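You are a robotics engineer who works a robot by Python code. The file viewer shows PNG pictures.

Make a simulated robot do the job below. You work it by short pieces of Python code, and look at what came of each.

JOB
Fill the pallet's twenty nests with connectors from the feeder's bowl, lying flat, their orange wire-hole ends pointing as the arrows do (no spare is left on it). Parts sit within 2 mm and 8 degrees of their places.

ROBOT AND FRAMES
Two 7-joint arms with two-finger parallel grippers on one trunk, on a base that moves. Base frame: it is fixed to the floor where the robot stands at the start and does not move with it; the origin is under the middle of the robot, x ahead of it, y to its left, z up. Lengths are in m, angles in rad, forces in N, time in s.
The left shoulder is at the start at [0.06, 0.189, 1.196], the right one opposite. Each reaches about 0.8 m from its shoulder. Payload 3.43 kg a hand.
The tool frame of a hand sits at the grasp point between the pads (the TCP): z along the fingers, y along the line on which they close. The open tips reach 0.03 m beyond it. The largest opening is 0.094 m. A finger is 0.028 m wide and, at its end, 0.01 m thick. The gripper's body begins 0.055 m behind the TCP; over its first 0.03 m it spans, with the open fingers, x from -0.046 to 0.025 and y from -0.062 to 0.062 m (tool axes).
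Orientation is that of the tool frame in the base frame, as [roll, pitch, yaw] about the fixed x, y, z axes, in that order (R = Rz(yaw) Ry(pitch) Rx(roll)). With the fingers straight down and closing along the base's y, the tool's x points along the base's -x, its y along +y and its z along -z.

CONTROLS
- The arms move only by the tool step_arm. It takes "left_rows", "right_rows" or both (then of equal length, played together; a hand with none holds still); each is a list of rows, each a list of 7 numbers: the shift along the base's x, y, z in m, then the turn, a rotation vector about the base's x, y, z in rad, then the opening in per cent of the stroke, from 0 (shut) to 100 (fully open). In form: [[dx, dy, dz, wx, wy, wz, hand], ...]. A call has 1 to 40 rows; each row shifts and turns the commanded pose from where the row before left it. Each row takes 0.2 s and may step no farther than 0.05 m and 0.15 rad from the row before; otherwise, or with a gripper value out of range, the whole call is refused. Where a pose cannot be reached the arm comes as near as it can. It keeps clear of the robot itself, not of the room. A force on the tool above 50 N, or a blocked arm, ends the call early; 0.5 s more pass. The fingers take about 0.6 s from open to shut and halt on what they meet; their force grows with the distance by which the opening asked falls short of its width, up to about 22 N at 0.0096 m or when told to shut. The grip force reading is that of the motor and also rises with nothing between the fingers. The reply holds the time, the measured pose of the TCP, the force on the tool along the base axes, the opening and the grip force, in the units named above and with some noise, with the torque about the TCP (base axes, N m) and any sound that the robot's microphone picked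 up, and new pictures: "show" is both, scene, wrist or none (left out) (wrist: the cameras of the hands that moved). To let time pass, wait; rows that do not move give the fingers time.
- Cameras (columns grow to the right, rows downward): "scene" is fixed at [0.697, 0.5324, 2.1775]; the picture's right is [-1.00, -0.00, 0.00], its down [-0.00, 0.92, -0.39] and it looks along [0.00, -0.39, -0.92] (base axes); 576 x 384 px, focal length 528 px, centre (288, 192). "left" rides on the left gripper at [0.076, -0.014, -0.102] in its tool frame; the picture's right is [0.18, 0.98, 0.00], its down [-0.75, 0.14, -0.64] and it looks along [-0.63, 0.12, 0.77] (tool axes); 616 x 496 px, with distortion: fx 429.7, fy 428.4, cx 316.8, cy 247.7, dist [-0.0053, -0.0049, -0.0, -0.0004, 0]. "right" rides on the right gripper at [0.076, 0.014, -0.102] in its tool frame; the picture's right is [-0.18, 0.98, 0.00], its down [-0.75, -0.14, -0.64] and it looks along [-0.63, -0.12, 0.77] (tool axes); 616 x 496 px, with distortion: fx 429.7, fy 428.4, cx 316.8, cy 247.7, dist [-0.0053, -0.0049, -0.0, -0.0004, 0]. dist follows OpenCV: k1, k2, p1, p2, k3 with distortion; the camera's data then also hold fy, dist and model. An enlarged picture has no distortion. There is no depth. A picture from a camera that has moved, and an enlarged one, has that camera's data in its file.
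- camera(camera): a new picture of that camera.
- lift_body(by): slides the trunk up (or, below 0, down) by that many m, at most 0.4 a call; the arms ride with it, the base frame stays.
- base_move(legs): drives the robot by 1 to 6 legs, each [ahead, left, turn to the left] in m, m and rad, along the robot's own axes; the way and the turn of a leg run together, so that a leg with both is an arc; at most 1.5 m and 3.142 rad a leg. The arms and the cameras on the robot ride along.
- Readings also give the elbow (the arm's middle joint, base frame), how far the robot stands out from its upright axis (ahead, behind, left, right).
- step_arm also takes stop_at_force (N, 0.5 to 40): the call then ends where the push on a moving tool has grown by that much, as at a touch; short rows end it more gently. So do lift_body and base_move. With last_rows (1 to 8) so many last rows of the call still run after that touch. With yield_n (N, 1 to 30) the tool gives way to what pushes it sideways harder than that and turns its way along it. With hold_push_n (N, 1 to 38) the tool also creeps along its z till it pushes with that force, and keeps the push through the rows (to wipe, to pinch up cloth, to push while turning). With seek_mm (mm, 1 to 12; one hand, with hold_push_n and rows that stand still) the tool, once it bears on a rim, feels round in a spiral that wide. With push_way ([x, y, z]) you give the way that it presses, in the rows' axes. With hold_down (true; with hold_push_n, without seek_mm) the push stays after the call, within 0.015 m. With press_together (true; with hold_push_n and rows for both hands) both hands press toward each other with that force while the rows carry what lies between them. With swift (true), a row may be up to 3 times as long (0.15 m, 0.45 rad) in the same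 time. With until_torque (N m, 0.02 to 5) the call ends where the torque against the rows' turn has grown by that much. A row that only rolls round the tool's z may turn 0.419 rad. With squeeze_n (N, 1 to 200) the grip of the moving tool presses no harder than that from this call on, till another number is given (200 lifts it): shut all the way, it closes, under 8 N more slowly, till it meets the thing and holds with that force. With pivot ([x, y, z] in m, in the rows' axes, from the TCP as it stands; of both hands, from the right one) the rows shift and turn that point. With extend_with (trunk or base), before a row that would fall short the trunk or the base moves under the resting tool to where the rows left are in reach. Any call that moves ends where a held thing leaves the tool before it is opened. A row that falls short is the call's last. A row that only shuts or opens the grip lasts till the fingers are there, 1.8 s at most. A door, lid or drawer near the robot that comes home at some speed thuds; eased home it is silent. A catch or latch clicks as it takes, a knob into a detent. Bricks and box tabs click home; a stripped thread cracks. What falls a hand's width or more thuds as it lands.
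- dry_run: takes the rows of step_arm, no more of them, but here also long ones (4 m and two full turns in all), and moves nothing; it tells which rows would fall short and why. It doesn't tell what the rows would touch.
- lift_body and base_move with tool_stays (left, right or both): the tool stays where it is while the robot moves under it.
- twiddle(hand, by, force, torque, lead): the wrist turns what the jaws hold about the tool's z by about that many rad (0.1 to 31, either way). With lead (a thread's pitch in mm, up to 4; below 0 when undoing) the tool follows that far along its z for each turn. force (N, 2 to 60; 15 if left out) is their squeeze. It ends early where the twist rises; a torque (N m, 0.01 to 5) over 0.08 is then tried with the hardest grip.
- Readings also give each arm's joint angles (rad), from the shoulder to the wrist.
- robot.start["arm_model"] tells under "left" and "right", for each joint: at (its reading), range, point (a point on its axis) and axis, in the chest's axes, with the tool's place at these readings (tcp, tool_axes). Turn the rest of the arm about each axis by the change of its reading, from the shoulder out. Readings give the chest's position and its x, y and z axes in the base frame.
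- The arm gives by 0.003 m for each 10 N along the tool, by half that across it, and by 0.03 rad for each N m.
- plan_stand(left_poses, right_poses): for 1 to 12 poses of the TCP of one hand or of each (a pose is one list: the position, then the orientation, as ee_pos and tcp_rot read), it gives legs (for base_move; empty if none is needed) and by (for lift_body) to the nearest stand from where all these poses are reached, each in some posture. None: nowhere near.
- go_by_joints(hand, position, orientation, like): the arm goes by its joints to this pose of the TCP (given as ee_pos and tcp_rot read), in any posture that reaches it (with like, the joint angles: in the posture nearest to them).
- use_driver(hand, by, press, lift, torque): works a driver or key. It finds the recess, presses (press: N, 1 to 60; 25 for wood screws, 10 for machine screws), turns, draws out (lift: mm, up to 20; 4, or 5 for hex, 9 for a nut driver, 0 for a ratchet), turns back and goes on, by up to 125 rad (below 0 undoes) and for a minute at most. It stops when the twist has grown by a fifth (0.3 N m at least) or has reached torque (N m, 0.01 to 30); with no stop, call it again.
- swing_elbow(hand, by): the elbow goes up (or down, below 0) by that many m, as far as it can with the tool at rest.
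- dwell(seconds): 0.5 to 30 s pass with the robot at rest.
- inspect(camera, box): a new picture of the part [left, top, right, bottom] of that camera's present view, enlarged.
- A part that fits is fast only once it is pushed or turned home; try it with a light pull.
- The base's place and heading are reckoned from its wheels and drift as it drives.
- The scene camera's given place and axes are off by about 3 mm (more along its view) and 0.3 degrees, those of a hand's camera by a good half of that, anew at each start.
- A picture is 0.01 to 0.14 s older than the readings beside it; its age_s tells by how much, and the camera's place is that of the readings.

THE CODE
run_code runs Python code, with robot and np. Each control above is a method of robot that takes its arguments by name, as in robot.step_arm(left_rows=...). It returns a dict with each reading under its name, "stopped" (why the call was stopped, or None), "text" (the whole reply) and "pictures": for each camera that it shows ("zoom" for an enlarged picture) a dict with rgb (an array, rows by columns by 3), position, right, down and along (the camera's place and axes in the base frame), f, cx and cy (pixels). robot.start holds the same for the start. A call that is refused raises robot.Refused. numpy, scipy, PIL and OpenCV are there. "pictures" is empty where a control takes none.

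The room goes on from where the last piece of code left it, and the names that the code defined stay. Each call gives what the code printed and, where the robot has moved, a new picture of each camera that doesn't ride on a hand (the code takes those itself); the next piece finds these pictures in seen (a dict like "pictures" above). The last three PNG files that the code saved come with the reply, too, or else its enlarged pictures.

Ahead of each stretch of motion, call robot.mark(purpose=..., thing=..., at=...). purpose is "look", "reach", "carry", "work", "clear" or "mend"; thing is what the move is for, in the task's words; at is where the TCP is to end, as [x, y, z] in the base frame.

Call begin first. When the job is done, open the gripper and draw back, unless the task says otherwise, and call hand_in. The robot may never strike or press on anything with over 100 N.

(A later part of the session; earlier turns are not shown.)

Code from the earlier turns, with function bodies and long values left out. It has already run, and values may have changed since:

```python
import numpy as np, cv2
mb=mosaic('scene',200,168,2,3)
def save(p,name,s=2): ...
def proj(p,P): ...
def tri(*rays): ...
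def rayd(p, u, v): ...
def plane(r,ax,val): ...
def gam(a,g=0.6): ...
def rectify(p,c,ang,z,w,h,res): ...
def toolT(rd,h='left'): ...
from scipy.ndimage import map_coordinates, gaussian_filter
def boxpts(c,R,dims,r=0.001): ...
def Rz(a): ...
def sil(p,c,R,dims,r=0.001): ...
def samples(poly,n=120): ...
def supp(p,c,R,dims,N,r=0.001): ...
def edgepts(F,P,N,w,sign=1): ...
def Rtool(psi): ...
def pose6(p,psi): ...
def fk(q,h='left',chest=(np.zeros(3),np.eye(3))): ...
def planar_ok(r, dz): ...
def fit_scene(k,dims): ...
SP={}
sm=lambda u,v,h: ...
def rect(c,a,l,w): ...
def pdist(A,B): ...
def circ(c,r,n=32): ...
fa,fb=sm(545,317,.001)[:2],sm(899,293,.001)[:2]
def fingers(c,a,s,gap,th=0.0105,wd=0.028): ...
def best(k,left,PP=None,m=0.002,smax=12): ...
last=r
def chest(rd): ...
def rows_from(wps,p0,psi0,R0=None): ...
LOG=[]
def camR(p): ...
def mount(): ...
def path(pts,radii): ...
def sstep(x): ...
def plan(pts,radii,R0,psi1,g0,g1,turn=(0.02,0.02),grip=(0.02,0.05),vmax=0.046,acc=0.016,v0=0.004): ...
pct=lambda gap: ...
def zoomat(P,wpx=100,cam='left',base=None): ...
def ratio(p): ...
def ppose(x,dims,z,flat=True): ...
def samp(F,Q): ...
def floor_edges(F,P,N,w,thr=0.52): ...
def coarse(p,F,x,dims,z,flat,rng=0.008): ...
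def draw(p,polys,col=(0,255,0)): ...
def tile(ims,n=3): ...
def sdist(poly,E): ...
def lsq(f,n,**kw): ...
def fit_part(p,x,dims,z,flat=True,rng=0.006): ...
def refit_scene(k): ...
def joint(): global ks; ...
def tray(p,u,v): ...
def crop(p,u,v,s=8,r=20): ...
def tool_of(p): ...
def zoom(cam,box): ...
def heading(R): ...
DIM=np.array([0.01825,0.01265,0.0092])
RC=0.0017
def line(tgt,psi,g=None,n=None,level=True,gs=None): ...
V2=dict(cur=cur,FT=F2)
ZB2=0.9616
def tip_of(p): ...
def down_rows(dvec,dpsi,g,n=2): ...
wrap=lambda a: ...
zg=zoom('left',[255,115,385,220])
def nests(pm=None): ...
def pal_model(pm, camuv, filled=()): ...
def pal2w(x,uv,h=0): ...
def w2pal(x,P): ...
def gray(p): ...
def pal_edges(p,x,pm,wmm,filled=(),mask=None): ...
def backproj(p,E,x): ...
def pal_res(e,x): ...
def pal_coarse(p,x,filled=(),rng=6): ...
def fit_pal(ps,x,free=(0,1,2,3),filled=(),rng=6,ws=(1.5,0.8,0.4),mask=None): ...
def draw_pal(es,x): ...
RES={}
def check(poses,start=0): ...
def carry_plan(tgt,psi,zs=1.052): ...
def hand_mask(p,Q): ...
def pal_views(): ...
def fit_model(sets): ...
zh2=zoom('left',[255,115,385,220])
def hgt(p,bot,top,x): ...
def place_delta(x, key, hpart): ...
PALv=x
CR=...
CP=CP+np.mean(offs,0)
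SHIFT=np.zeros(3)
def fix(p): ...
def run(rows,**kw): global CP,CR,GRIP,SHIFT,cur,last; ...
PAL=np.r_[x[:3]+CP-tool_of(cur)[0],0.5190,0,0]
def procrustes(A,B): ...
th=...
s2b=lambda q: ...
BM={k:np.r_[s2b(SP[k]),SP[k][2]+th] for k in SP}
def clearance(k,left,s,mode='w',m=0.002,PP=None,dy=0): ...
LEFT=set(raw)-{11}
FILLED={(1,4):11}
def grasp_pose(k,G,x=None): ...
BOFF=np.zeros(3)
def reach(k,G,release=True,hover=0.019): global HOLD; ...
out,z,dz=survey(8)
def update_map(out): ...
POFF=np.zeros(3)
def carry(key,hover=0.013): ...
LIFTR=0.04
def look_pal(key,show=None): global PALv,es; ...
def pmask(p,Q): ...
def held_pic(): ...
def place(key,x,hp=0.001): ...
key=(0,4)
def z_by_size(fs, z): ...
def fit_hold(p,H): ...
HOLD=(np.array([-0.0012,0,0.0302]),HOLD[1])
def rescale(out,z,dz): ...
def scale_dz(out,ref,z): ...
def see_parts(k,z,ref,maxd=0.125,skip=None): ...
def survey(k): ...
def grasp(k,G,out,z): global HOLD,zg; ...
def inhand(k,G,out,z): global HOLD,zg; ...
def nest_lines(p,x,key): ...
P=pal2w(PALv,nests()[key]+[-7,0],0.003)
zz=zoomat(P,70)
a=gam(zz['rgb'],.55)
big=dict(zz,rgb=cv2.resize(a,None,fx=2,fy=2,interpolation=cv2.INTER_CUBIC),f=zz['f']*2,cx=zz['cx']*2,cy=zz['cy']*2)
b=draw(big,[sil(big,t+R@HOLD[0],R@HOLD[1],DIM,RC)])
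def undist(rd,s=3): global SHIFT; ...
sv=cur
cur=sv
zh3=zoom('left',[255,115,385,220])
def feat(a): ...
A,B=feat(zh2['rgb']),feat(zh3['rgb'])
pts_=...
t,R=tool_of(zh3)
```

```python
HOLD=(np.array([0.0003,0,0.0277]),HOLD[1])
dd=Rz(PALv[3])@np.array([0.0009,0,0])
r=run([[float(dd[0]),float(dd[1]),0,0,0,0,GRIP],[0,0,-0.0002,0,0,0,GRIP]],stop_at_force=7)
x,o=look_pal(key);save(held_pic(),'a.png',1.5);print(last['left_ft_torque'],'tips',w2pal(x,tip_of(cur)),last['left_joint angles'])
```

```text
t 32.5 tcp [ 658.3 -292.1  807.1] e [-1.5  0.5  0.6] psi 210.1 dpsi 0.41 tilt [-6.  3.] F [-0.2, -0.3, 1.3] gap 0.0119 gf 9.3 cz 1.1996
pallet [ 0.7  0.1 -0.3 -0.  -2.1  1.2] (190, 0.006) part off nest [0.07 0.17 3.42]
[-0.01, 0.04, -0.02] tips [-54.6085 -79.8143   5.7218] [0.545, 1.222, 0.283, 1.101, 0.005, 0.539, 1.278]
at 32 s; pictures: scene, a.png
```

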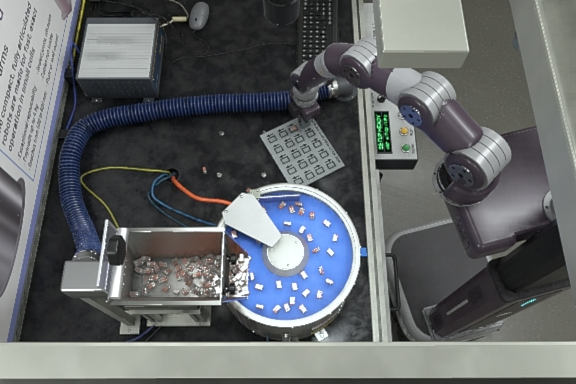

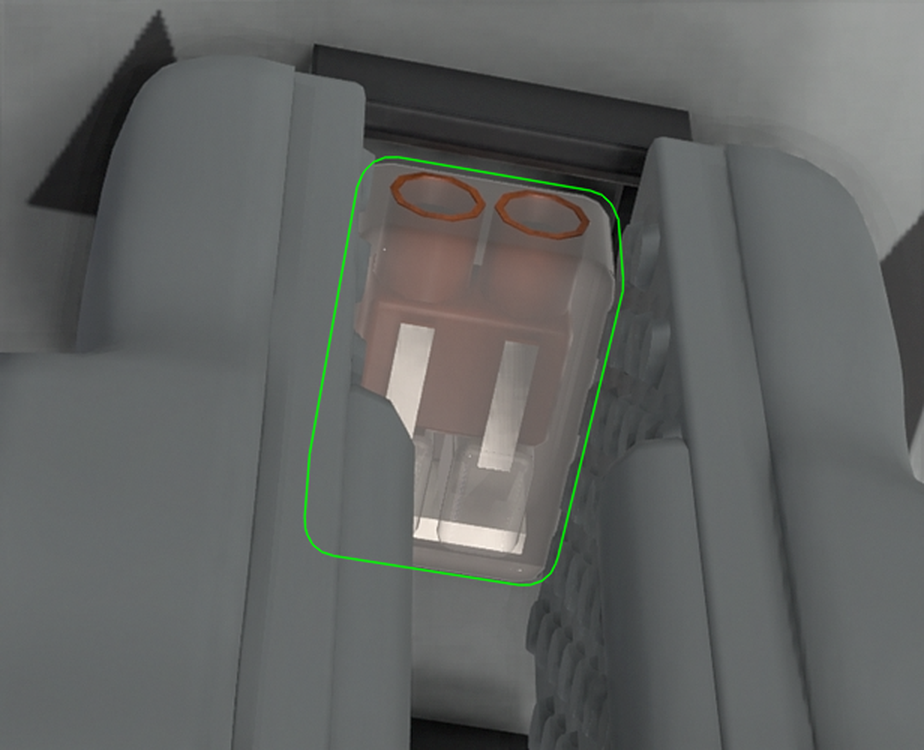

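```python
zb4=zoom('left',[255,115,385,220])
robot.mark(purpose='clear',thing='connector set in its nest',at=(CP+[0,0,0.02]).tolist())
r=run([[0,0,0,0,0,0,pct(0.0185)]])
FILLED[key]=8;H2=HOLD;x,o=look_pal(key);HOLD=None
za=zoom('left',[255,115,385,220]);z8=zoomat(pal2w(x,nests()[key],.0045),90)
save(gam(np.hstack([zb4['rgb'],za['rgb']]),.7),'a.png',1.5)
A,B=feat(zb4['rgb']),feat(za['rgb'])
for k,(u,v,w,h) in pts_.items():
    v+=9;u-=2;m=35
    T=A[v-h:v+h,u-w:u+w];S=B[v-h-m:v+h+m,u-w-m:u+w+m];c=cv2.matchTemplate(S,T,cv2.TM_CCOEFF_NORMED);j,i=np.unravel_index(c[1:-1,1:-1].argmax(),(c.shape[0]-2,c.shape[1]-2));j+=1;i+=1
    dx=i-m+.5*(c[j,i-1]-c[j,i+1])/(c[j,i-1]-2*c[j,i]+c[j,i+1]);dy=j-m+.5*(c[j-1,i]-c[j+1,i])/(c[j-1,i]-2*c[j,i]+c[j+1,i]);print(k,round(dx,2),round(dy,2),round(c.max(),2))
z8['rgb']=gam(z8['rgb'],.6);big=dict(z8,rgb=cv2.resize(z8['rgb'],None,fx=2,fy=2,interpolation=cv2.INTER_CUBIC),f=z8['f']*2,cx=z8['cx']*2,cy=z8['cy']*2)
save(draw(big,[sil(big,pal2w(x,nests()[key],.0045),Rz(x[3]),np.array([.018,.0124,.009]),RC)]),'b.png',1)
```

```text
t 32.8 tcp [ 658.3 -292.1  807.1] e [-1.4  1.   0.4] psi 210.1 dpsi 0.42 tilt [-8.  3.] F [-0.8, 0.1, 0.2] gap 0.0187 gf 0.0 cz 1.1996
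pallet [ 0.6 -0.4 -0.3 -0.1 -2.3  1.3] (179, 0.009) part off nest [0.39 0.56 3.13]
ringL 0.17 -22.36 0.71
ringR -1.07 -21.91 0.53
stripLtop 0.18 -23.04 0.99
stripRtop -0.58 -23.05 0.9
stripRbot -0.56 -23.08 0.92
bar -0.84 -23.39 0.91
at 33 s; pictures: scene, a.png, b.png
```

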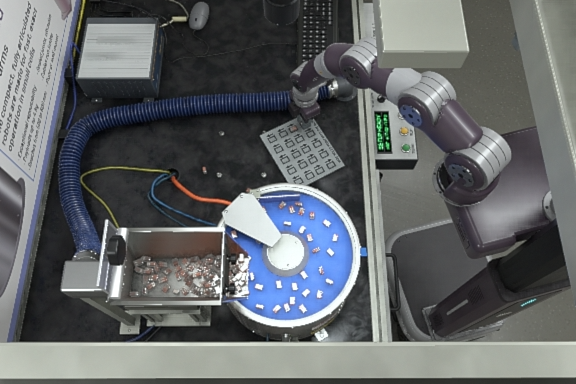

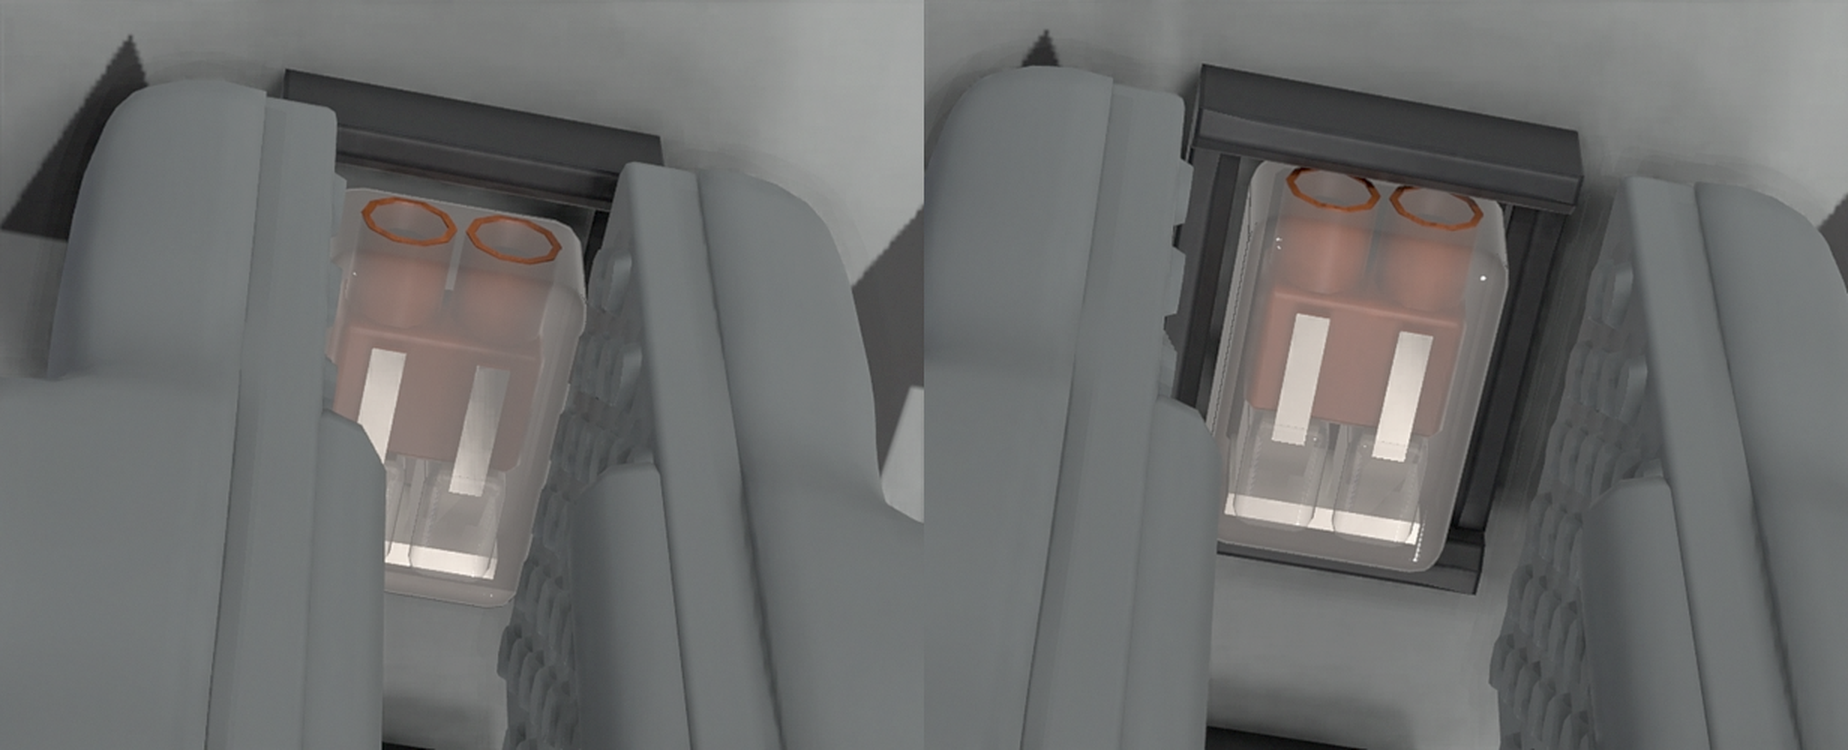

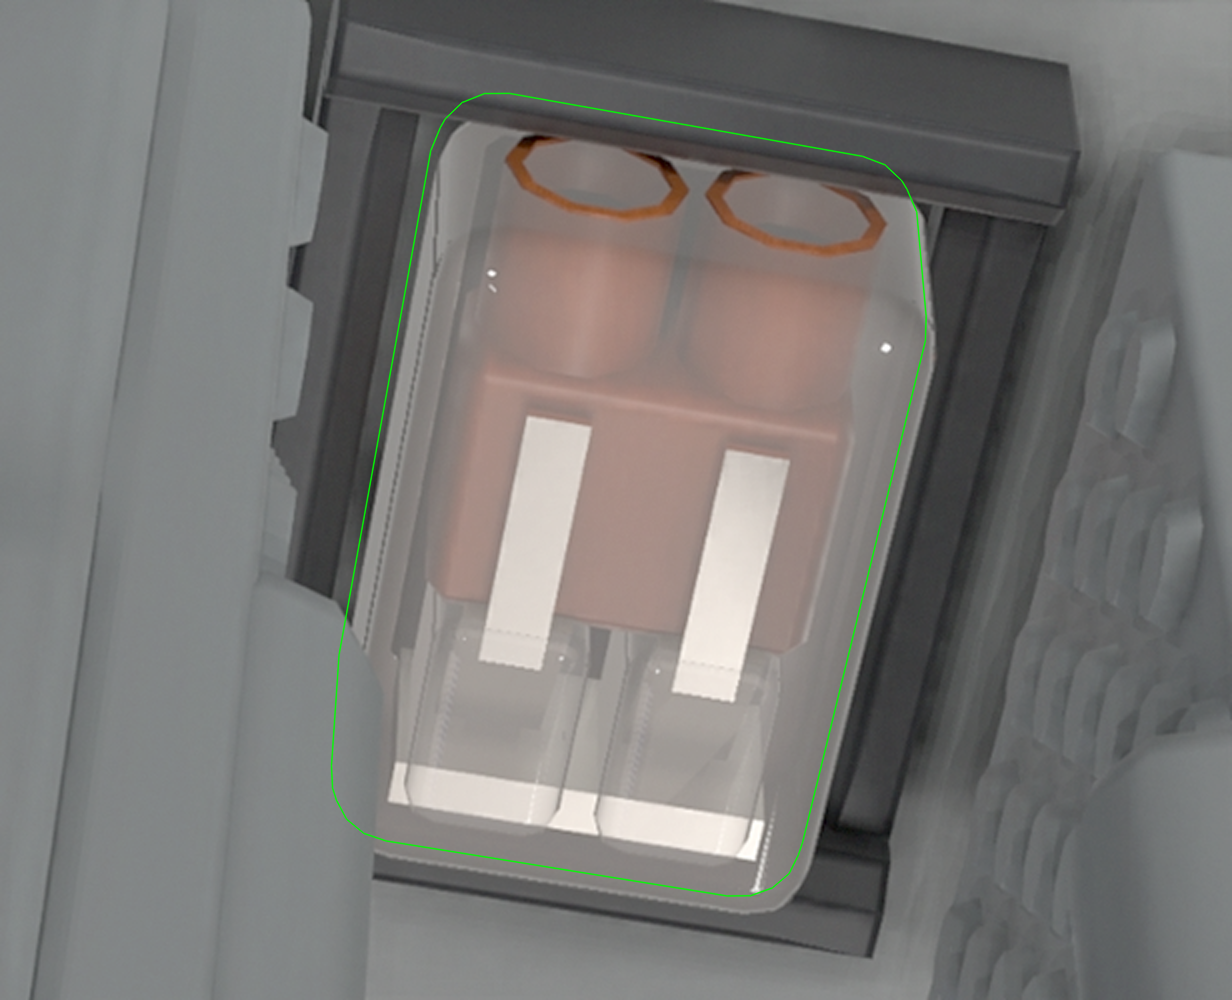

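```python
def fit_w(y):
    c=pal2w(x,nests()[key]+y[:2],.0045);return sdist(sil(big,c,Rz(x[3]+y[3]/100),np.array([.018,.0124+y[2]/1000,.009]),RC),np.array([(436,200),(402,430),(368,640),(935,370),(872,620),(812,865),(420,862),(740,912)],float))
s=lsq(fit_w,4);print('u,v,dW,yaw',s.x-1,s.fun.round(1))
cn=pal2w(x,nests()[key]+(s.x-1)[:2],0)
z8r=zoomat(pal2w(x,nests()[key],.0045),90)
f8=out[8];hp=0.0072
A=rectify(z8r,cn,x[3]+np.pi+(s.x[3]-1)/100,cn[2]+hp,600,400,0.00004);B=rectify(f8['p'],f8['x'],f8['x'][2],f8['z']+hp,600,400,0.00004)
f11=V2['FT'][11];C=rectify(f11['p'],f11['x'],f11['x'][2],f11['z']+hp,600,400,0.00004)
def grid(a):
    a=gam(a,.7).copy()
    for i in range(0,600,50): cv2.line(a,(i,0),(i,8),(255,255,0),1)
    return a
save(np.vstack([grid(A),grid(B),grid(C)]),'a.png',1.3)
def edges1d(prof,n):
    g=np.abs(np.gradient(gaussian_filter(prof,1.5)));o=[]
    for i in range(2,len(g)-2):
        if g[i]>=g[i-1] and g[i]>g[i+1]: o.append((g[i],i+.5*(g[i-1]-g[i+1])/(g[i-1]-2*g[i]+g[i+1])))
    return np.sort([p for _,p in sorted(o)[::-1][:n]]).round(1)
for nm,I in (('nest',A),('8',B),('11',C)):
    b=I[...,2].astype(float);print(nm,'across',edges1d(b[90:310,280:340].mean(1),4)+90,'along',edges1d(b[128:142,90:450].mean(0),4)+90,edges1d(b[258:272,90:450].mean(0),4)+90)
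```

```text
u,v,dW,yaw [ 0.4415  0.4603 -0.1333  1.09  ] [ 4.3 -1.2 -3.3  3.4 -0.9 -2.7 -0.6  0.9]
nest across [113.2 153.6 238.5 278.9] along [107.3 137.6 221.3 396.6] [106.1 136.4 220.1 395.2]
8 across [118.3 158.9 243.9 284.5] along [105.5 136.6 220.8 396.7] [105.5 136.5 220.8 396.6]
11 across [116.9 157.5 242.9 283.5] along [104.8 135.3 220.  396.6] [105.1 135.9 220.7 397.1]
at 33 s; pictures: a.png
```

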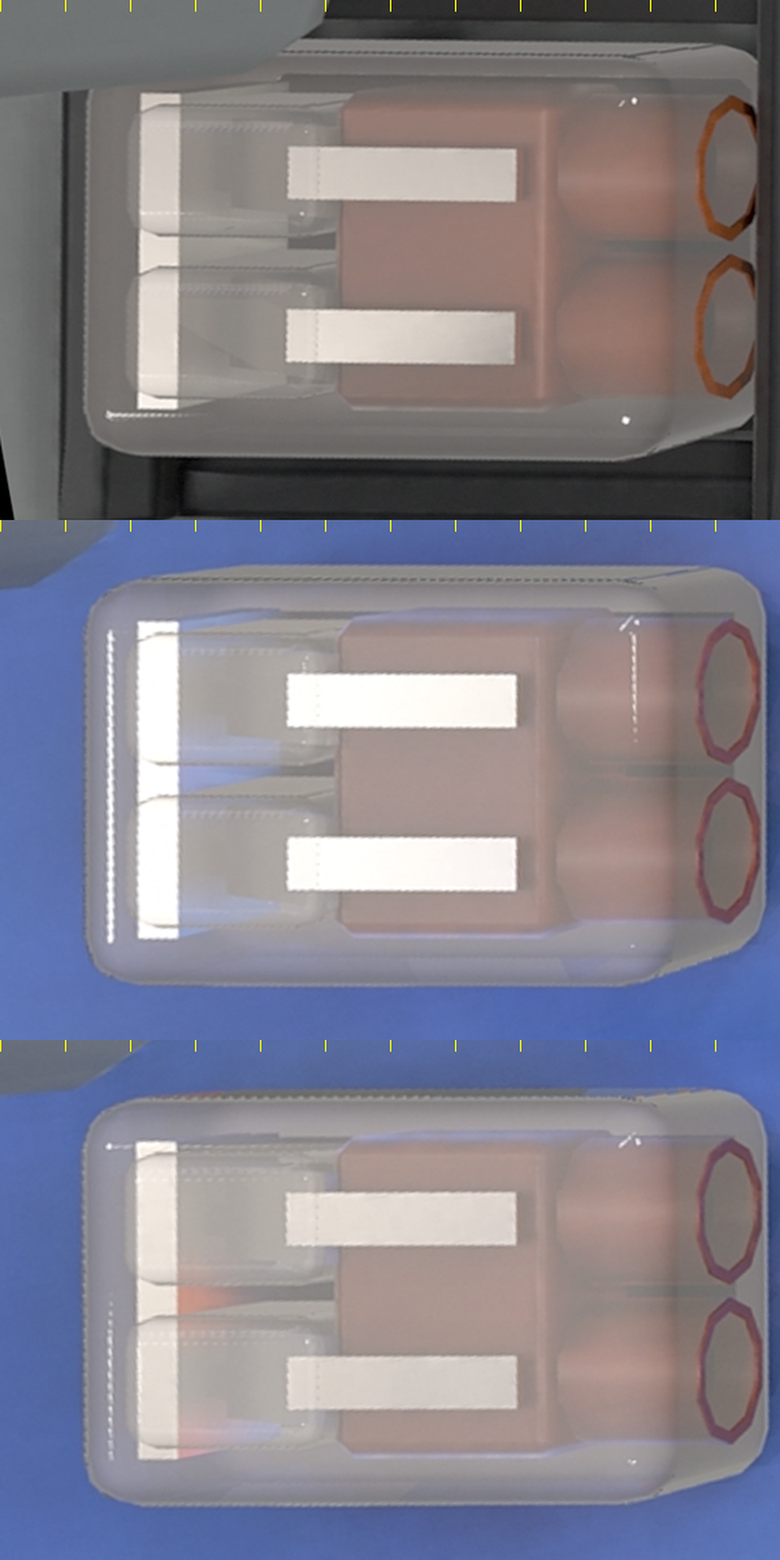

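```python
KS=0.9937;DIM=np.array([0.01825,0.01265,0.0092])*KS;RC=0.0017*KS;DIMc=np.array([0.018,0.0124,0.009]);ZB2=0.9625
rescale(out,z,0.0006)
cs=mb['position'][:2];sc2=lambda q:cs+(np.asarray(q)[...,:2]-cs)*KS
ks=list(out);sh=np.mean([out[j]['x'][:2]-sc2(SP[j])@Rz(th)[:2,:2].T for j in ks],0)
s2b=lambda q:sc2(q)@Rz(th)[:2,:2].T+sh
for k in BM: BM[k]=np.r_[s2b(SP[k]),BM[k][2]]
print([(j,((out[j]['x'][:2]-BM[j][:2])*1000).round(2)) for j in ks])
for j in ks: BM[j]=out[j]['x'].copy()
HUB=np.r_[s2b([0.7033,0.1714]),ZB2];BC=HUB[:2];FENCE=s2b(rect((fa+fb)/2+np.array([0,-.001]),np.arctan2(*(fb-fa)[::-1]),np.linalg.norm(fb-fa),.002))
def release(gap):
    robot.mark(purpose='clear',thing='connector set in its nest',at=(CP+[0,0,0.02]).tolist())
    return run([[0,0,0,0,0,0,float(pct(gap))]])
def gapof(G): return (DIMc[1] if G['mode']=='w' else DIMc[0])+2*G['m']
def release_gap(G):
    wh=last['left_finger_gap'];g1=gapof(G);g0=wh+0.006
    if abs(g1-g0)<0.0036: g0=g1 if g1>wh+0.0042 else g1+0.0037
    return g0
def reach(k,G,hover=0.018):
    global HOLD
    HOLD=None
    c,psi=grasp_pose(k,G);g1=pct(gapof(G));g0=GRIP
    tgt=np.array([c[0],c[1],ZB2+0.03+hover])+BOFF
    zs=1.052;a=np.array([CP[0],CP[1],zs-0.02]);b=np.array([tgt[0],tgt[1],zs+0.014]);L=np.linalg.norm((b-a)[:2])
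    ss=np.linspace(0,1,100);rr=np.linalg.norm(a[:2]+ss[:,None]*(b-a)[:2]-BC,axis=1);free=L*ss[np.argmax(rr<0.19)]
    rows,poses=plan([CP,a,b,tgt],[(a[2]-CP[2]-0.02,free),(min(0.06,L-free),G.get('r',0.04))],CR,psi,g0,g1,turn=(0.03,0.04),grip=None)
    for i,w_ in enumerate(rows): w_[6]=float(g0 if i<3 else g1)
    cl=check(poses[:-3]);print('reach',k,len(rows),'rows, clear',cl,'gap',round(g1*.94,1),'turn',round(np.degrees(psi-heading(CR))));assert cl>6
    robot.mark(purpose='reach',thing="connector in the feeder's bowl",at=[float(c[0]),float(c[1]),ZB2+0.0347])
    r=run(rows);assert not r['stopped']
G=dict(mode='w',s=0,m=0.00305,psi=255);k=9
reach(k,G);out,z=survey(k)
f=out[k];save(tile([draw(f['p'],[sil(f['p'],*ppose(f['x'],DIM,z),RC)]),zoom('scene',[256,104,352,168])['rgb']],2),'a.png',1.4)
```

```text
[(2, array([-0.24, -0.16])), (3, array([ 0.4 , -0.03])), (4, array([ 0.27, -0.13])), (5, array([-0.11,  0.13])), (8, array([ 0.02, -0.03])), (9, array([-0.12,  0.15])), (31, array([-0.23,  0.08]))]
reach 9 16 rows, clear 28.4 gap 18.5 turn 44
t 37.1 tcp [ 586.3  136.2 1010.5] e [-1.4  1.3  0.5] psi 253.6 dpsi 0.15 tilt [-1. -2.] F [0.8, -0.4, -0.2] gap 0.0187 gf 0.1 cz 1.1987
survey [5, 6, 7, 9] dz size -0.65 scale 0.17 -> -0.37 res 0.32 floor 961.9 | part 9 [ 1.2 -2.2  0.3] 120 0.046
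at 37 s; pictures: scene, a.png
```

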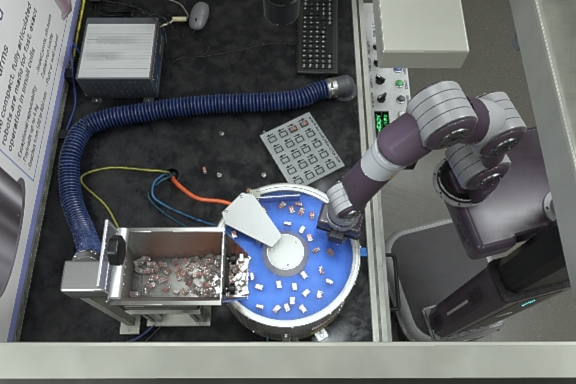

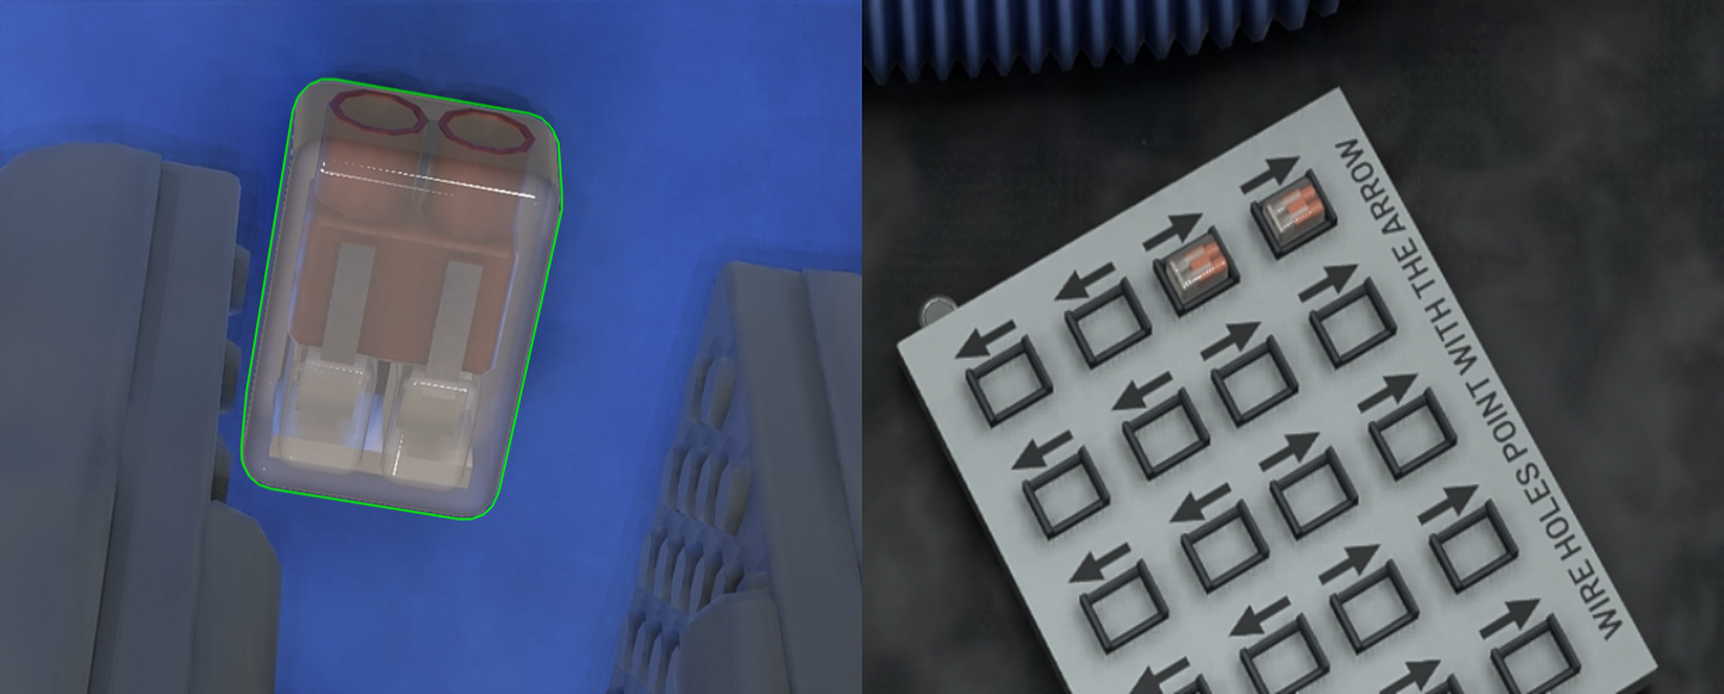

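```python
update_map(out);f=out[k]
c,psi=grasp_pose(k,G,f['x']);d=np.r_[c,z+0.005]-tip_of(cur);dpsi=wrap(psi-heading(tool_of(cur)[1]));print(d,dpsi)
r=run(down_rows(d,dpsi,GRIP,3),stop_at_force=5)
ref={j:o['x'] for j,o in out.items()};o2=see_parts(k,z,ref);print(list(o2),'scale',scale_dz(o2,ref,z),'size',[(j,round(z_by_size([q],z)*1000,2)) for j,q in o2.items()])
t,R=tool_of(cur);cc_,Rp,_=ppose(o2[k]['x'],DIM,z);H0=(R.T@(cc_-t),R.T@Rp);print('before',H0[0]*1000)
zA=zoom('left',[255,115,385,220]);print('fit_hold before',fit_hold(zA,H0)[0]*1000)
r=run([[0,0,0,0,0,0,pct(0.0082)]])
zB=zoom('left',[255,115,385,220]);H1=(np.array([H0[0][0],0,H0[0][2]]),np.round(H0[1]));q=fit_hold(zB,H1);print('fit_hold after',q[0]*1000,q[1:])
A,B=feat(zA['rgb']),feat(zB['rgb'])
save(gam(np.hstack([zA['rgb'],zB['rgb']]),.7),'a.png',1.5)
```

```text
[ 0.0012 -0.0022 -0.0136] 0.00289029024357923
t 38.1 tcp [587.5 134.  996.9] e [-1.7  2.  -1.4] psi 253.7 dpsi 0.05 tilt [-2. -3.] F [-0.3, 0.0, 1.1] gap 0.0187 gf 0.1 cz 1.1987
[5, 6, 7, 9] scale (np.float64(0.0007003726782638526), np.float64(0.07065662581235849), np.float64(4.075024023213539e-05)) size [(5, np.float64(0.46)), (6, np.float64(0.52)), (7, np.float64(0.64)), (9, np.float64(0.29))]
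before [-0.8412 -0.4294 30.4259]
fit_hold before [-0.5031 -0.4294 29.8164]
t 38.6 tcp [587.5 134.  996.9] e [-1.4  0.7 -0.3] psi 254.2 dpsi 0.53 tilt [-1. -2.] F [0.2, 0.4, -0.1] gap 0.0117 gf 9.3 cz 1.1987
fit_hold after [-1.0063  0.     28.43  ] ((np.int64(27), np.int64(49)), np.float64(0.2123012402091149))
at 39 s; pictures: scene, a.png
```

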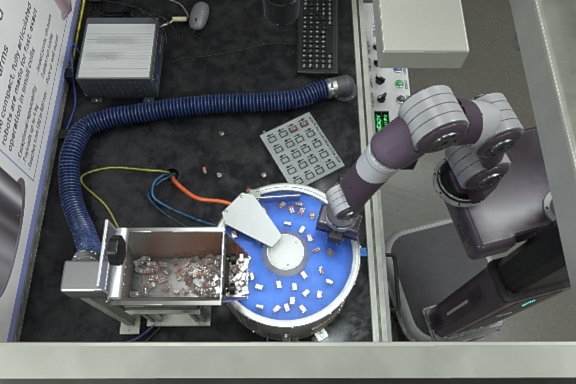

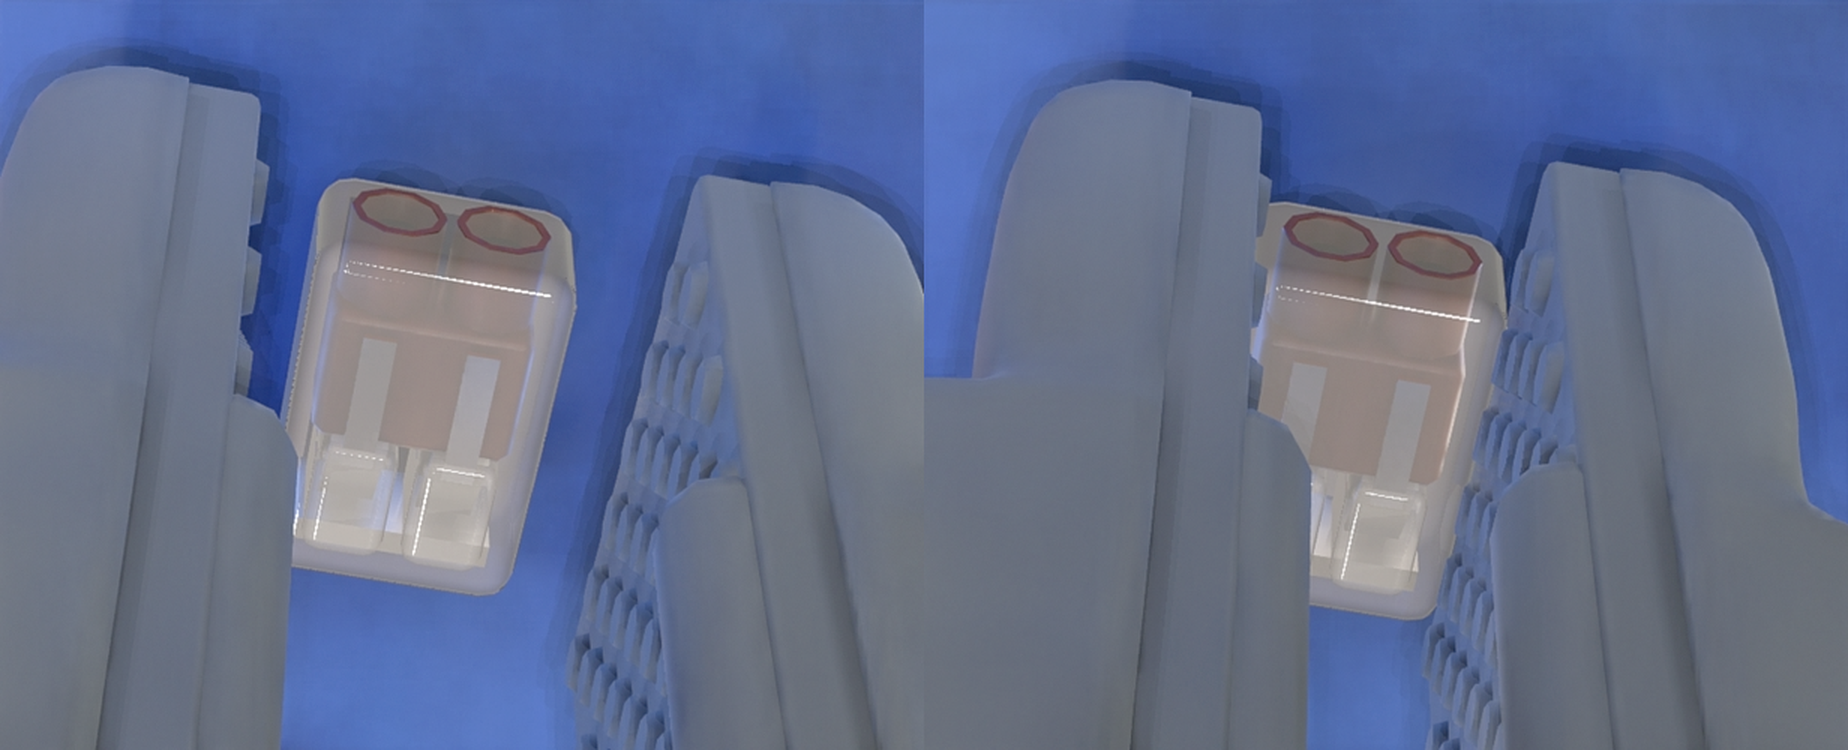

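```python
LEFT.discard(9)
o3=see_parts(None,z,ref);print(list(o3),'scale',scale_dz(o3,ref,z),'size',[(j,round(z_by_size([q],z)*1000,2)) for j,q in o3.items()])
for nm,o in (('before',o2),('after',o3)):
    print(nm,[(j,(tool_of(q['p'])[1].T@(np.r_[q['x'][:2],z+.0046]-tool_of(q['p'])[0])*1000).round(2)) for j,q in o.items() if j!=9])
for kk,(u,v,w,h) in dict(ringL=(267,141,36,20),ringR=(336,153,36,20),sL=(251,229,18,12),sR=(321,241,18,12),edge=(318,388,24,14),cor=(322,305,20,10)).items():
    m=35
    T=A[v-h:v+h,u-w:u+w];S=B[v-h-m:v+h+m,u-w-m:u+w+m];c=cv2.matchTemplate(S,T,cv2.TM_CCOEFF_NORMED);j,i=np.unravel_index(c[1:-1,1:-1].argmax(),(c.shape[0]-2,c.shape[1]-2));j+=1;i+=1
    dx=i-m+.5*(c[j,i-1]-c[j,i+1])/(c[j,i-1]-2*c[j,i]+c[j,i+1]);dy=j-m+.5*(c[j-1,i]-c[j+1,i])/(c[j-1,i]-2*c[j,i]+c[j+1,i]);print(kk,round(dx,2),round(dy,2),round(c.max(),2))
```

```text
[5, 6, 7] scale (np.float64(0.0007752730180915463), np.float64(0.050663606554575406), np.float64(1.7577415759339673e-05)) size [(5, np.float64(0.41)), (6, np.float64(0.6)), (7, np.float64(0.69))]
before [(5, array([ 29.21, -30.25,  30.46])), (6, array([ -4.17, -82.82,  30.3 ])), (7, array([-18.6 , -59.61,  30.28]))]
after [(5, array([ 28.68, -29.69,  30.46])), (6, array([ -4.26, -82.62,  30.36])), (7, array([-18.93, -59.53,  30.33]))]
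ringL 4.65 16.2 0.95
ringR 4.35 16.23 0.95
sL 4.06 16.28 0.97
sR 4.15 16.48 0.97
edge 2.96 16.47 0.79
cor 3.94 16.28 0.93
at 39 s; pictures: 190_zoom.png, 191_zoom.png, 192_zoom.png
```

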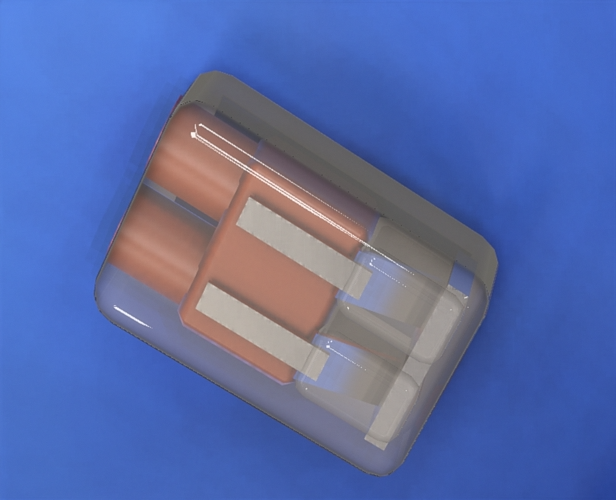

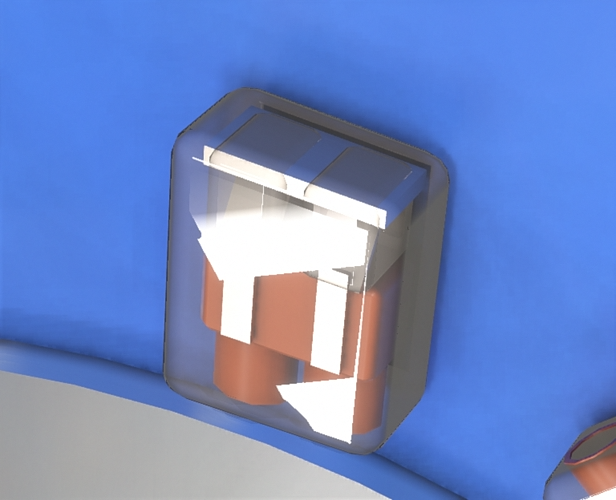

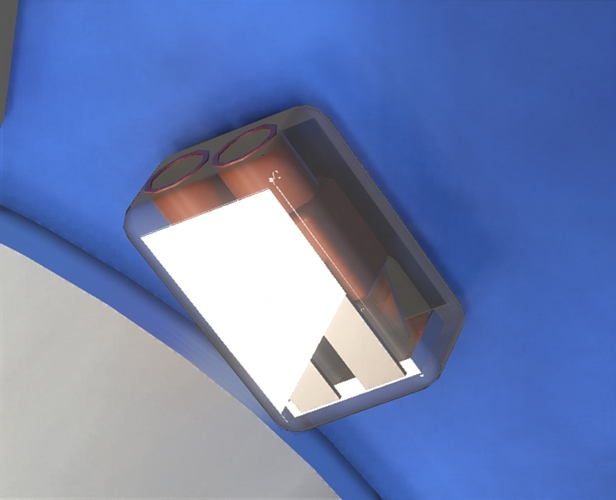

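```python
HOLD=(q_hold:=fit_hold(zB,H1))[0],np.round(H0[1]);print(HOLD)
def inhand(k,G,out,z):
    global HOLD,zg
    f=out[k];t,R=tool_of(cur);c,Rp,_=ppose(f['x'],DIM,z);c0=R.T@(c-t);H=(np.array([c0[0],0,0.0284]),np.round(R.T@Rp))
    zg=zoomat(t+R@H[0],130);c1,nn,med=fit_hold(zg,H);c1,nn,med=fit_hold(zg,(c1,H[1]));HOLD=(c1,H[1])
    print('in hand',(c1*1000).round(2),'expected x %.2f'%(c0[0]*1000),nn,round(med,2))
    im=draw(zg,[sil(zg,t+R@c1,R@H[1],DIM,RC)]);PICS.append(im)
    assert min(nn)>=5 and abs(c1[0]-c0[0])<0.002 and 0.0265<c1[2]<0.0315
PICS=[];PLOG=[]
def off_nest(x,key):
    t,R=tool_of(cur);return w2pal(x,t+R@HOLD[0])-np.r_[nests()[key],4.5]
TIPH=0.0056;PB=np.zeros(3)
def place(key,x,force=6):
    t,R=tool_of(cur);hp=max(0.0008,TIPH-(HOLD[0][2]+0.0045-0.030))
    d,dp=place_delta(x,key,hp-0.0001);assert np.linalg.norm(d[:2])<0.005 and abs(dp)<0.05
    d=d-Rz(x[3])@PB;o0=off_nest(x,key)
    r=run(down_rows(d,dp,GRIP,3),stop_at_force=force)
    x,o=look_pal(key);o=off_nest(x,key);cmd=d@Rz(x[3])*1000
    PLOG.append((key,cmd,o-o0-cmd,o,r['left_wrist_force'],bool(r['stopped'])))
    print('commanded',cmd.round(2),'move error',(o-o0-cmd).round(2),'now',o.round(2),'tips %.2f'%w2pal(x,tip_of(cur))[2])
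    PICS.append(held_pic())
    return (not r['stopped']) and o[2]<3.8 and abs(o[0])<0.8 and abs(o[1])<1.0 and r['left_wrist_force'][2]<2.5
def carry(key,hover=0.012):
    t,R=tool_of(cur);a=heading(CR@HOLD[1]);want=PAL[3]+(np.pi if key[0]<2 else 0)
    psi=heading(CR)+wrap(want-a)
    assert np.radians(60)<psi<np.radians(315),psi
    n=pal2w(PAL,nests()[key],0.0045)-Rtool(psi)@HOLD[0];tgt=n+[0,0,hover]+POFF
    zs=1.052;a=np.array([CP[0],CP[1],zs+0.014]);b=np.array([tgt[0],tgt[1],zs-0.02]);L=np.linalg.norm((b-a)[:2])
    ss=np.linspace(0,1,100);rr=np.linalg.norm(a[:2]+ss[:,None]*(b-a)[:2]-BC,axis=1);free=L*(1-ss[np.argmax(rr>0.19)])
    rows,poses=plan([CP,a,b,tgt],[(LIFTR,min(0.06,L-free)),(free,b[2]-tgt[2]-0.005)],CR,psi,GRIP,GRIP,turn=(0.045,0.03),grip=None)
    cl=check(poses[2:]);print('carry',key,len(rows),'rows, clear',cl,'turn',round(np.degrees(psi-heading(CR))));assert cl>6
    robot.mark(purpose='carry',thing='connector to its nest in the pallet',at=(n+[0,0,0.0025]).tolist())
    g=last['left_finger_gap'];r=run(rows);assert not r['stopped'] and abs(r['left_finger_gap']-g)<0.0006
POFF=np.array([0.0005,0.0005,0])
key=(1,3);carry(key);x,o=look_pal(key);PICS.append(held_pic());ok=place(key,x);print(ok)
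save(tile(PICS,2),'a.png',1.3);PICS=[]
```

```text
(array([-0.001 ,  0.    ,  0.0284]), array([[ 1., -0.,  0.],
       [-0., -1.,  0.],
       [ 0., -0., -1.]]))
carry (1, 3) 15 rows, clear 22.9 turn -44
t 42.6 tcp [ 670.  -238.9  817.1] e [ 1.2  1.3 -1.2] psi 210.0 dpsi 0.26 tilt [-2. -0.] F [-0.3, 0.7, 0.0] gap 0.0118 gf 9.0 cz 1.1987
pallet [-0.8 -1.7 -1.   0.2 -5.1 -1.5] (503, 0.022) part off nest [ 2.19  1.23 11.54]
t 43.6 tcp [ 668.7 -241.1  808.1] e [-0.1  1.4  1.2] psi 210.0 dpsi 0.48 tilt [-0.  2.] F [0.7, 0.1, 3.0] gap 0.0118 gf 9.3 cz 1.1988
pallet [-0.1 -1.6  0.1 -0.6 -1.3 -1.1] (429, 0.011) part off nest [-0.56  0.27  3.99]
commanded [-2.2  -1.28 -8.96] move error [-0.55  0.31  1.41] now [-0.56  0.27  4.09] tips 7.02
False
at 44 s; pictures: scene, a.png
```

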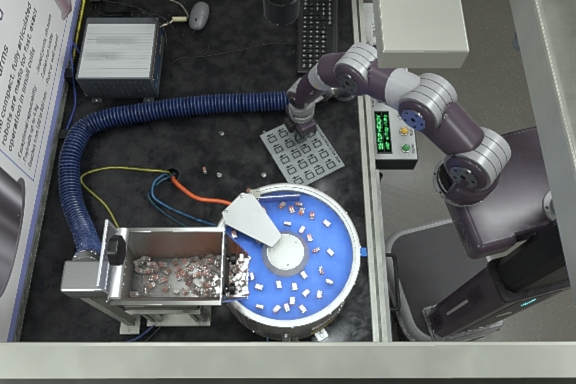

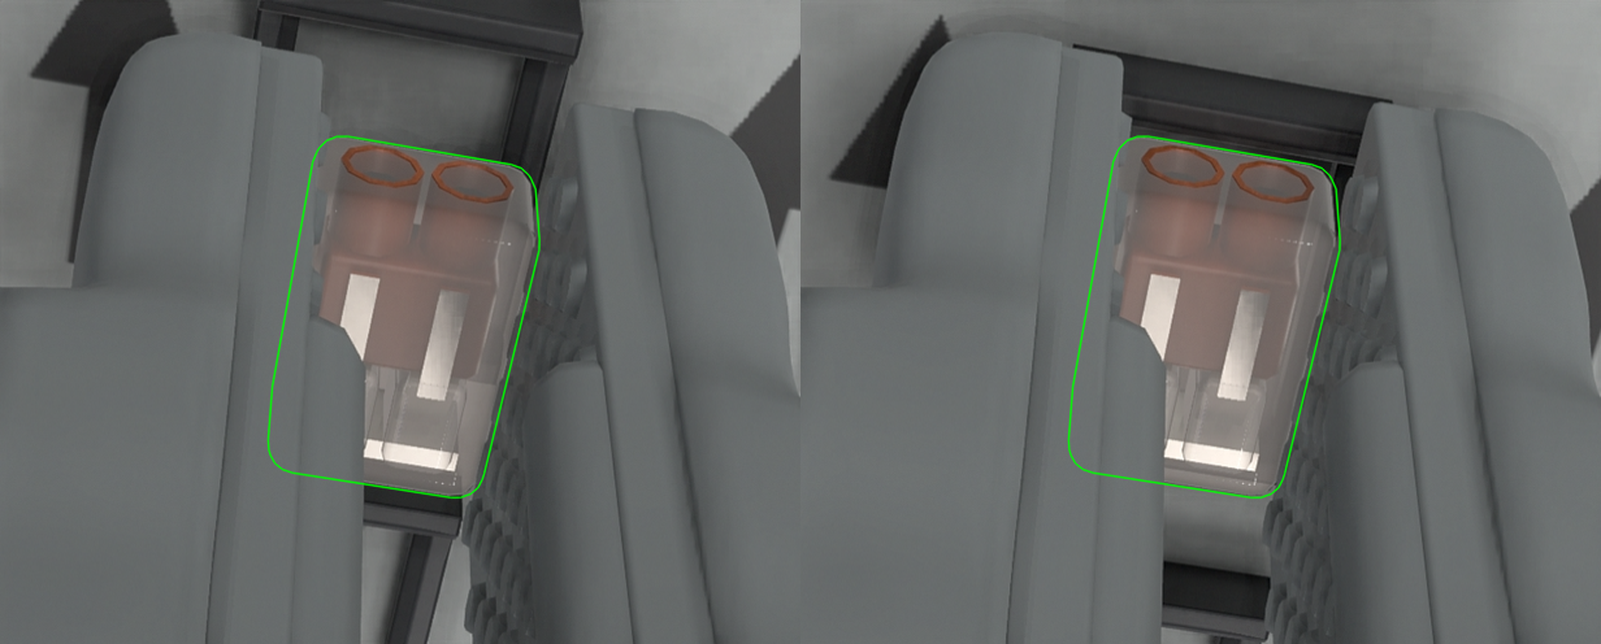

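```python
def nudge(key,du,dv,dz,force=7):
    o0=off_nest(PALv,key);dd=Rz(PALv[3])@np.array([du,dv,0])/1000
    r=run([[float(dd[0]),float(dd[1]),0,0,0,0,GRIP],[0,0,dz/1000,0,0,0,GRIP]],stop_at_force=force)
    x,o=look_pal(key);o=off_nest(x,key);print('nudge',du,dv,dz,'moved',(o-o0).round(2),'now',o.round(2),'tips %.2f'%w2pal(x,tip_of(cur))[2],r['left_ft_torque']);PICS.append(held_pic())
    return (not r['stopped']) and o[2]<3.8 and abs(o[0])<0.8 and abs(o[1])<1.0 and r['left_wrist_force'][2]<2.5
print(last['left_joint angles'],LOG[-2][0]['left_joint angles'])
ok=nudge(key,0.9,-0.2,-0.1);print(ok,last['left_joint angles'])
save(tile(PICS,1),'a.png',1.3);PICS=[]
```

```text
[0.646, 1.114, 0.396, 1.183, 0.003, 0.449, 1.176] [0.653, 1.091, 0.396, 1.201, 0.003, 0.456, 1.169]
t 44.2 tcp [ 669.6 -240.8  808. ] e [ 0.2  1.5 -0.9] psi 210.1 dpsi 0.6 tilt [-1.  1.] F [2.0, 0.6, 0.1] gap 0.0118 gf 9.7 cz 1.1986
pallet [ 0.4 -1.6 -0.2  1.5 -4.5 -1.4] (414, 0.015) part off nest [-0.27  0.32  1.94]
nudge 0.9 -0.2 -0.1 moved [ 0.28  0.05 -2.05] now [-0.27  0.32  2.04] tips 4.97 [0.04, -0.06, 0.01]
True [0.646, 1.117, 0.396, 1.182, 0.002, 0.449, 1.178]
at 44 s; pictures: scene, a.png
```

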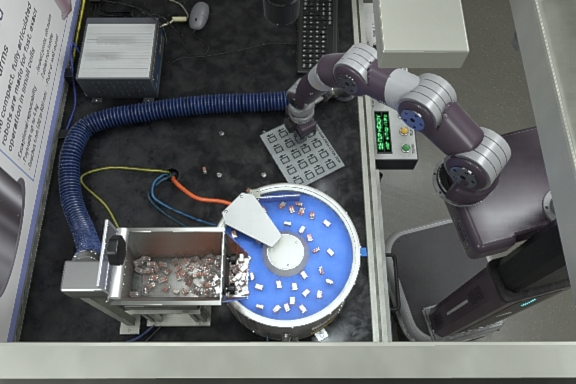

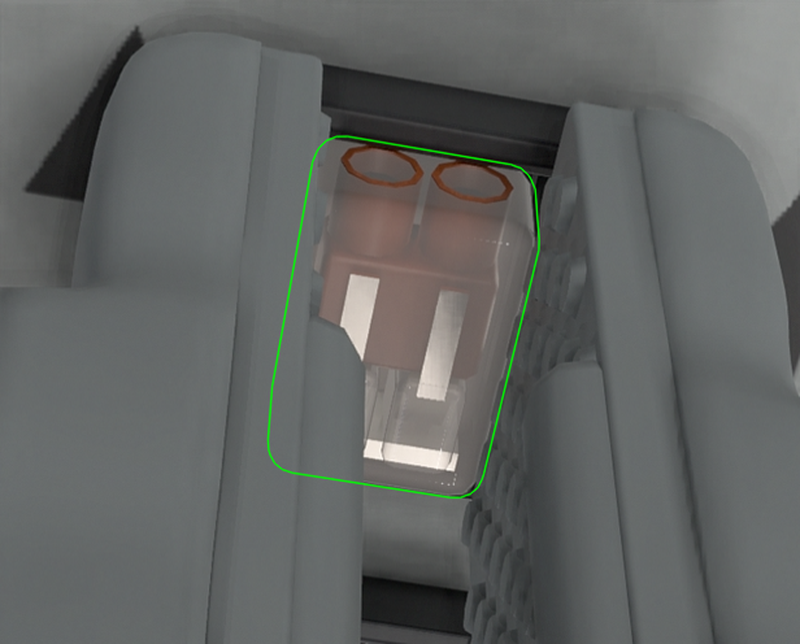

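```python
XB=np.array([0.0002,0,0]);TIPH=0.0054;POFF=np.array([0,0,0.])
_inhand=inhand
def inhand(k,G,out,z):
    global HOLD
    _inhand(k,G,out,z);HOLD=(HOLD[0]+XB,HOLD[1])
def seated_pic(key,x):
    p=zoomat(pal2w(x,nests()[key],.0045),130);p['rgb']=gam(p['rgb'],.7)
    return draw(p,[sil(p,pal2w(x,nests()[key],.0045),Rz(x[3]),DIMc,RC)])
def let_go(key,k,Gn):
    global HOLD
    release(release_gap(Gn) if Gn else 0.019);FILLED[key]=k;PICS.append(seated_pic(key,PALv))
def fetch(k,G):
    global out,z
    reach(k,G);out,z=survey(k);f=out[k];PICS.append(draw(f['p'],[sil(f['p'],*ppose(f['x'],DIM,z),RC)]))
    grasp(k,G,out,z)
def deliver(key):
    global x
    carry(key);x,o=look_pal(key);ok=place(key,x);print('OK' if ok else 'NOT SEATED');return ok
def flush(n=3,s=1):
    global PICS
    if PICS: save(tile(PICS,n),'a.png',s)
    PICS=[]
try:
    G=dict(mode='w',s=0,m=0.003,psi=141)
    let_go(key,9,G);k=5;fetch(k,G);key=(2,4);ok=deliver(key)
finally: flush(2,1.2)
```

```text
t 44.7 tcp [ 669.6 -240.8  808. ] e [-0.2  1.1 -0.9] psi 209.8 dpsi 0.29 tilt [-2.  3.] F [0.2, -0.6, -0.3] gap 0.0188 gf 0.1 cz 1.1987
reach 5 15 rows, clear 25.9 gap 18.4 turn -67
t 48.8 tcp [ 606.2   99.2 1010.5] e [ 3.1  1.5 -0.3] psi 142.4 dpsi 0.28 tilt [-2.  1.] F [-0.2, -0.1, 0.5] gap 0.0188 gf 0.0 cz 1.2029
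survey [5, 10, 33] dz size 0.12 scale 0.44 -> 0.19 res 0.10 floor 962.8 | part 5 [-0.4 -1.1 -0.2] 116 0.033
clearance 14.0 rim delta [ -0.3  -1.1 -13. ] -0.5
t 50.3 tcp [605.9  98.  997.5] e [ 1.6  0.5 -0.8] psi 141.9 dpsi 0.29 tilt [-3. -0.] F [-0.2, -0.2, -0.7] gap 0.0117 gf 8.3 cz 1.2029
in hand [-0.19  0.   29.21] expected x -0.02 (np.int64(28), np.int64(49)) 0.22
carry (2, 4) 15 rows, clear 27.9 turn 68
t 54.6 tcp [ 719.7 -256.8  817.8] e [-0.2  0.   0.1] psi 209.9 dpsi 0.16 tilt [-1.  4.] F [0.5, 0.0, 0.2] gap 0.0117 gf 9.1 cz 1.2018
pallet [ 0.2 -0.3 -0.3 -0.  -1.5 -0.6] (377, 0.006) part off nest [-0.04  0.46 12.21]
t 55.5 tcp [ 720.  -257.2  807.2] e [-0.5  1.6 -0.9] psi 209.9 dpsi 0.37 tilt [-1.  3.] F [0.1, -0.8, 0.4] gap 0.0117 gf 9.1 cz 1.2018
pallet [ 0.4 -0.8 -1.2  0.8 -3.7 -0.6] (329, 0.005) part off nest [0.05 0.48 1.27]
commanded [  0.03  -0.48 -10.62] move error [ 0.05  0.5  -0.31] now [0.05 0.48 1.37] tips 5.09
OK
at 56 s; pictures: scene, a.png
```

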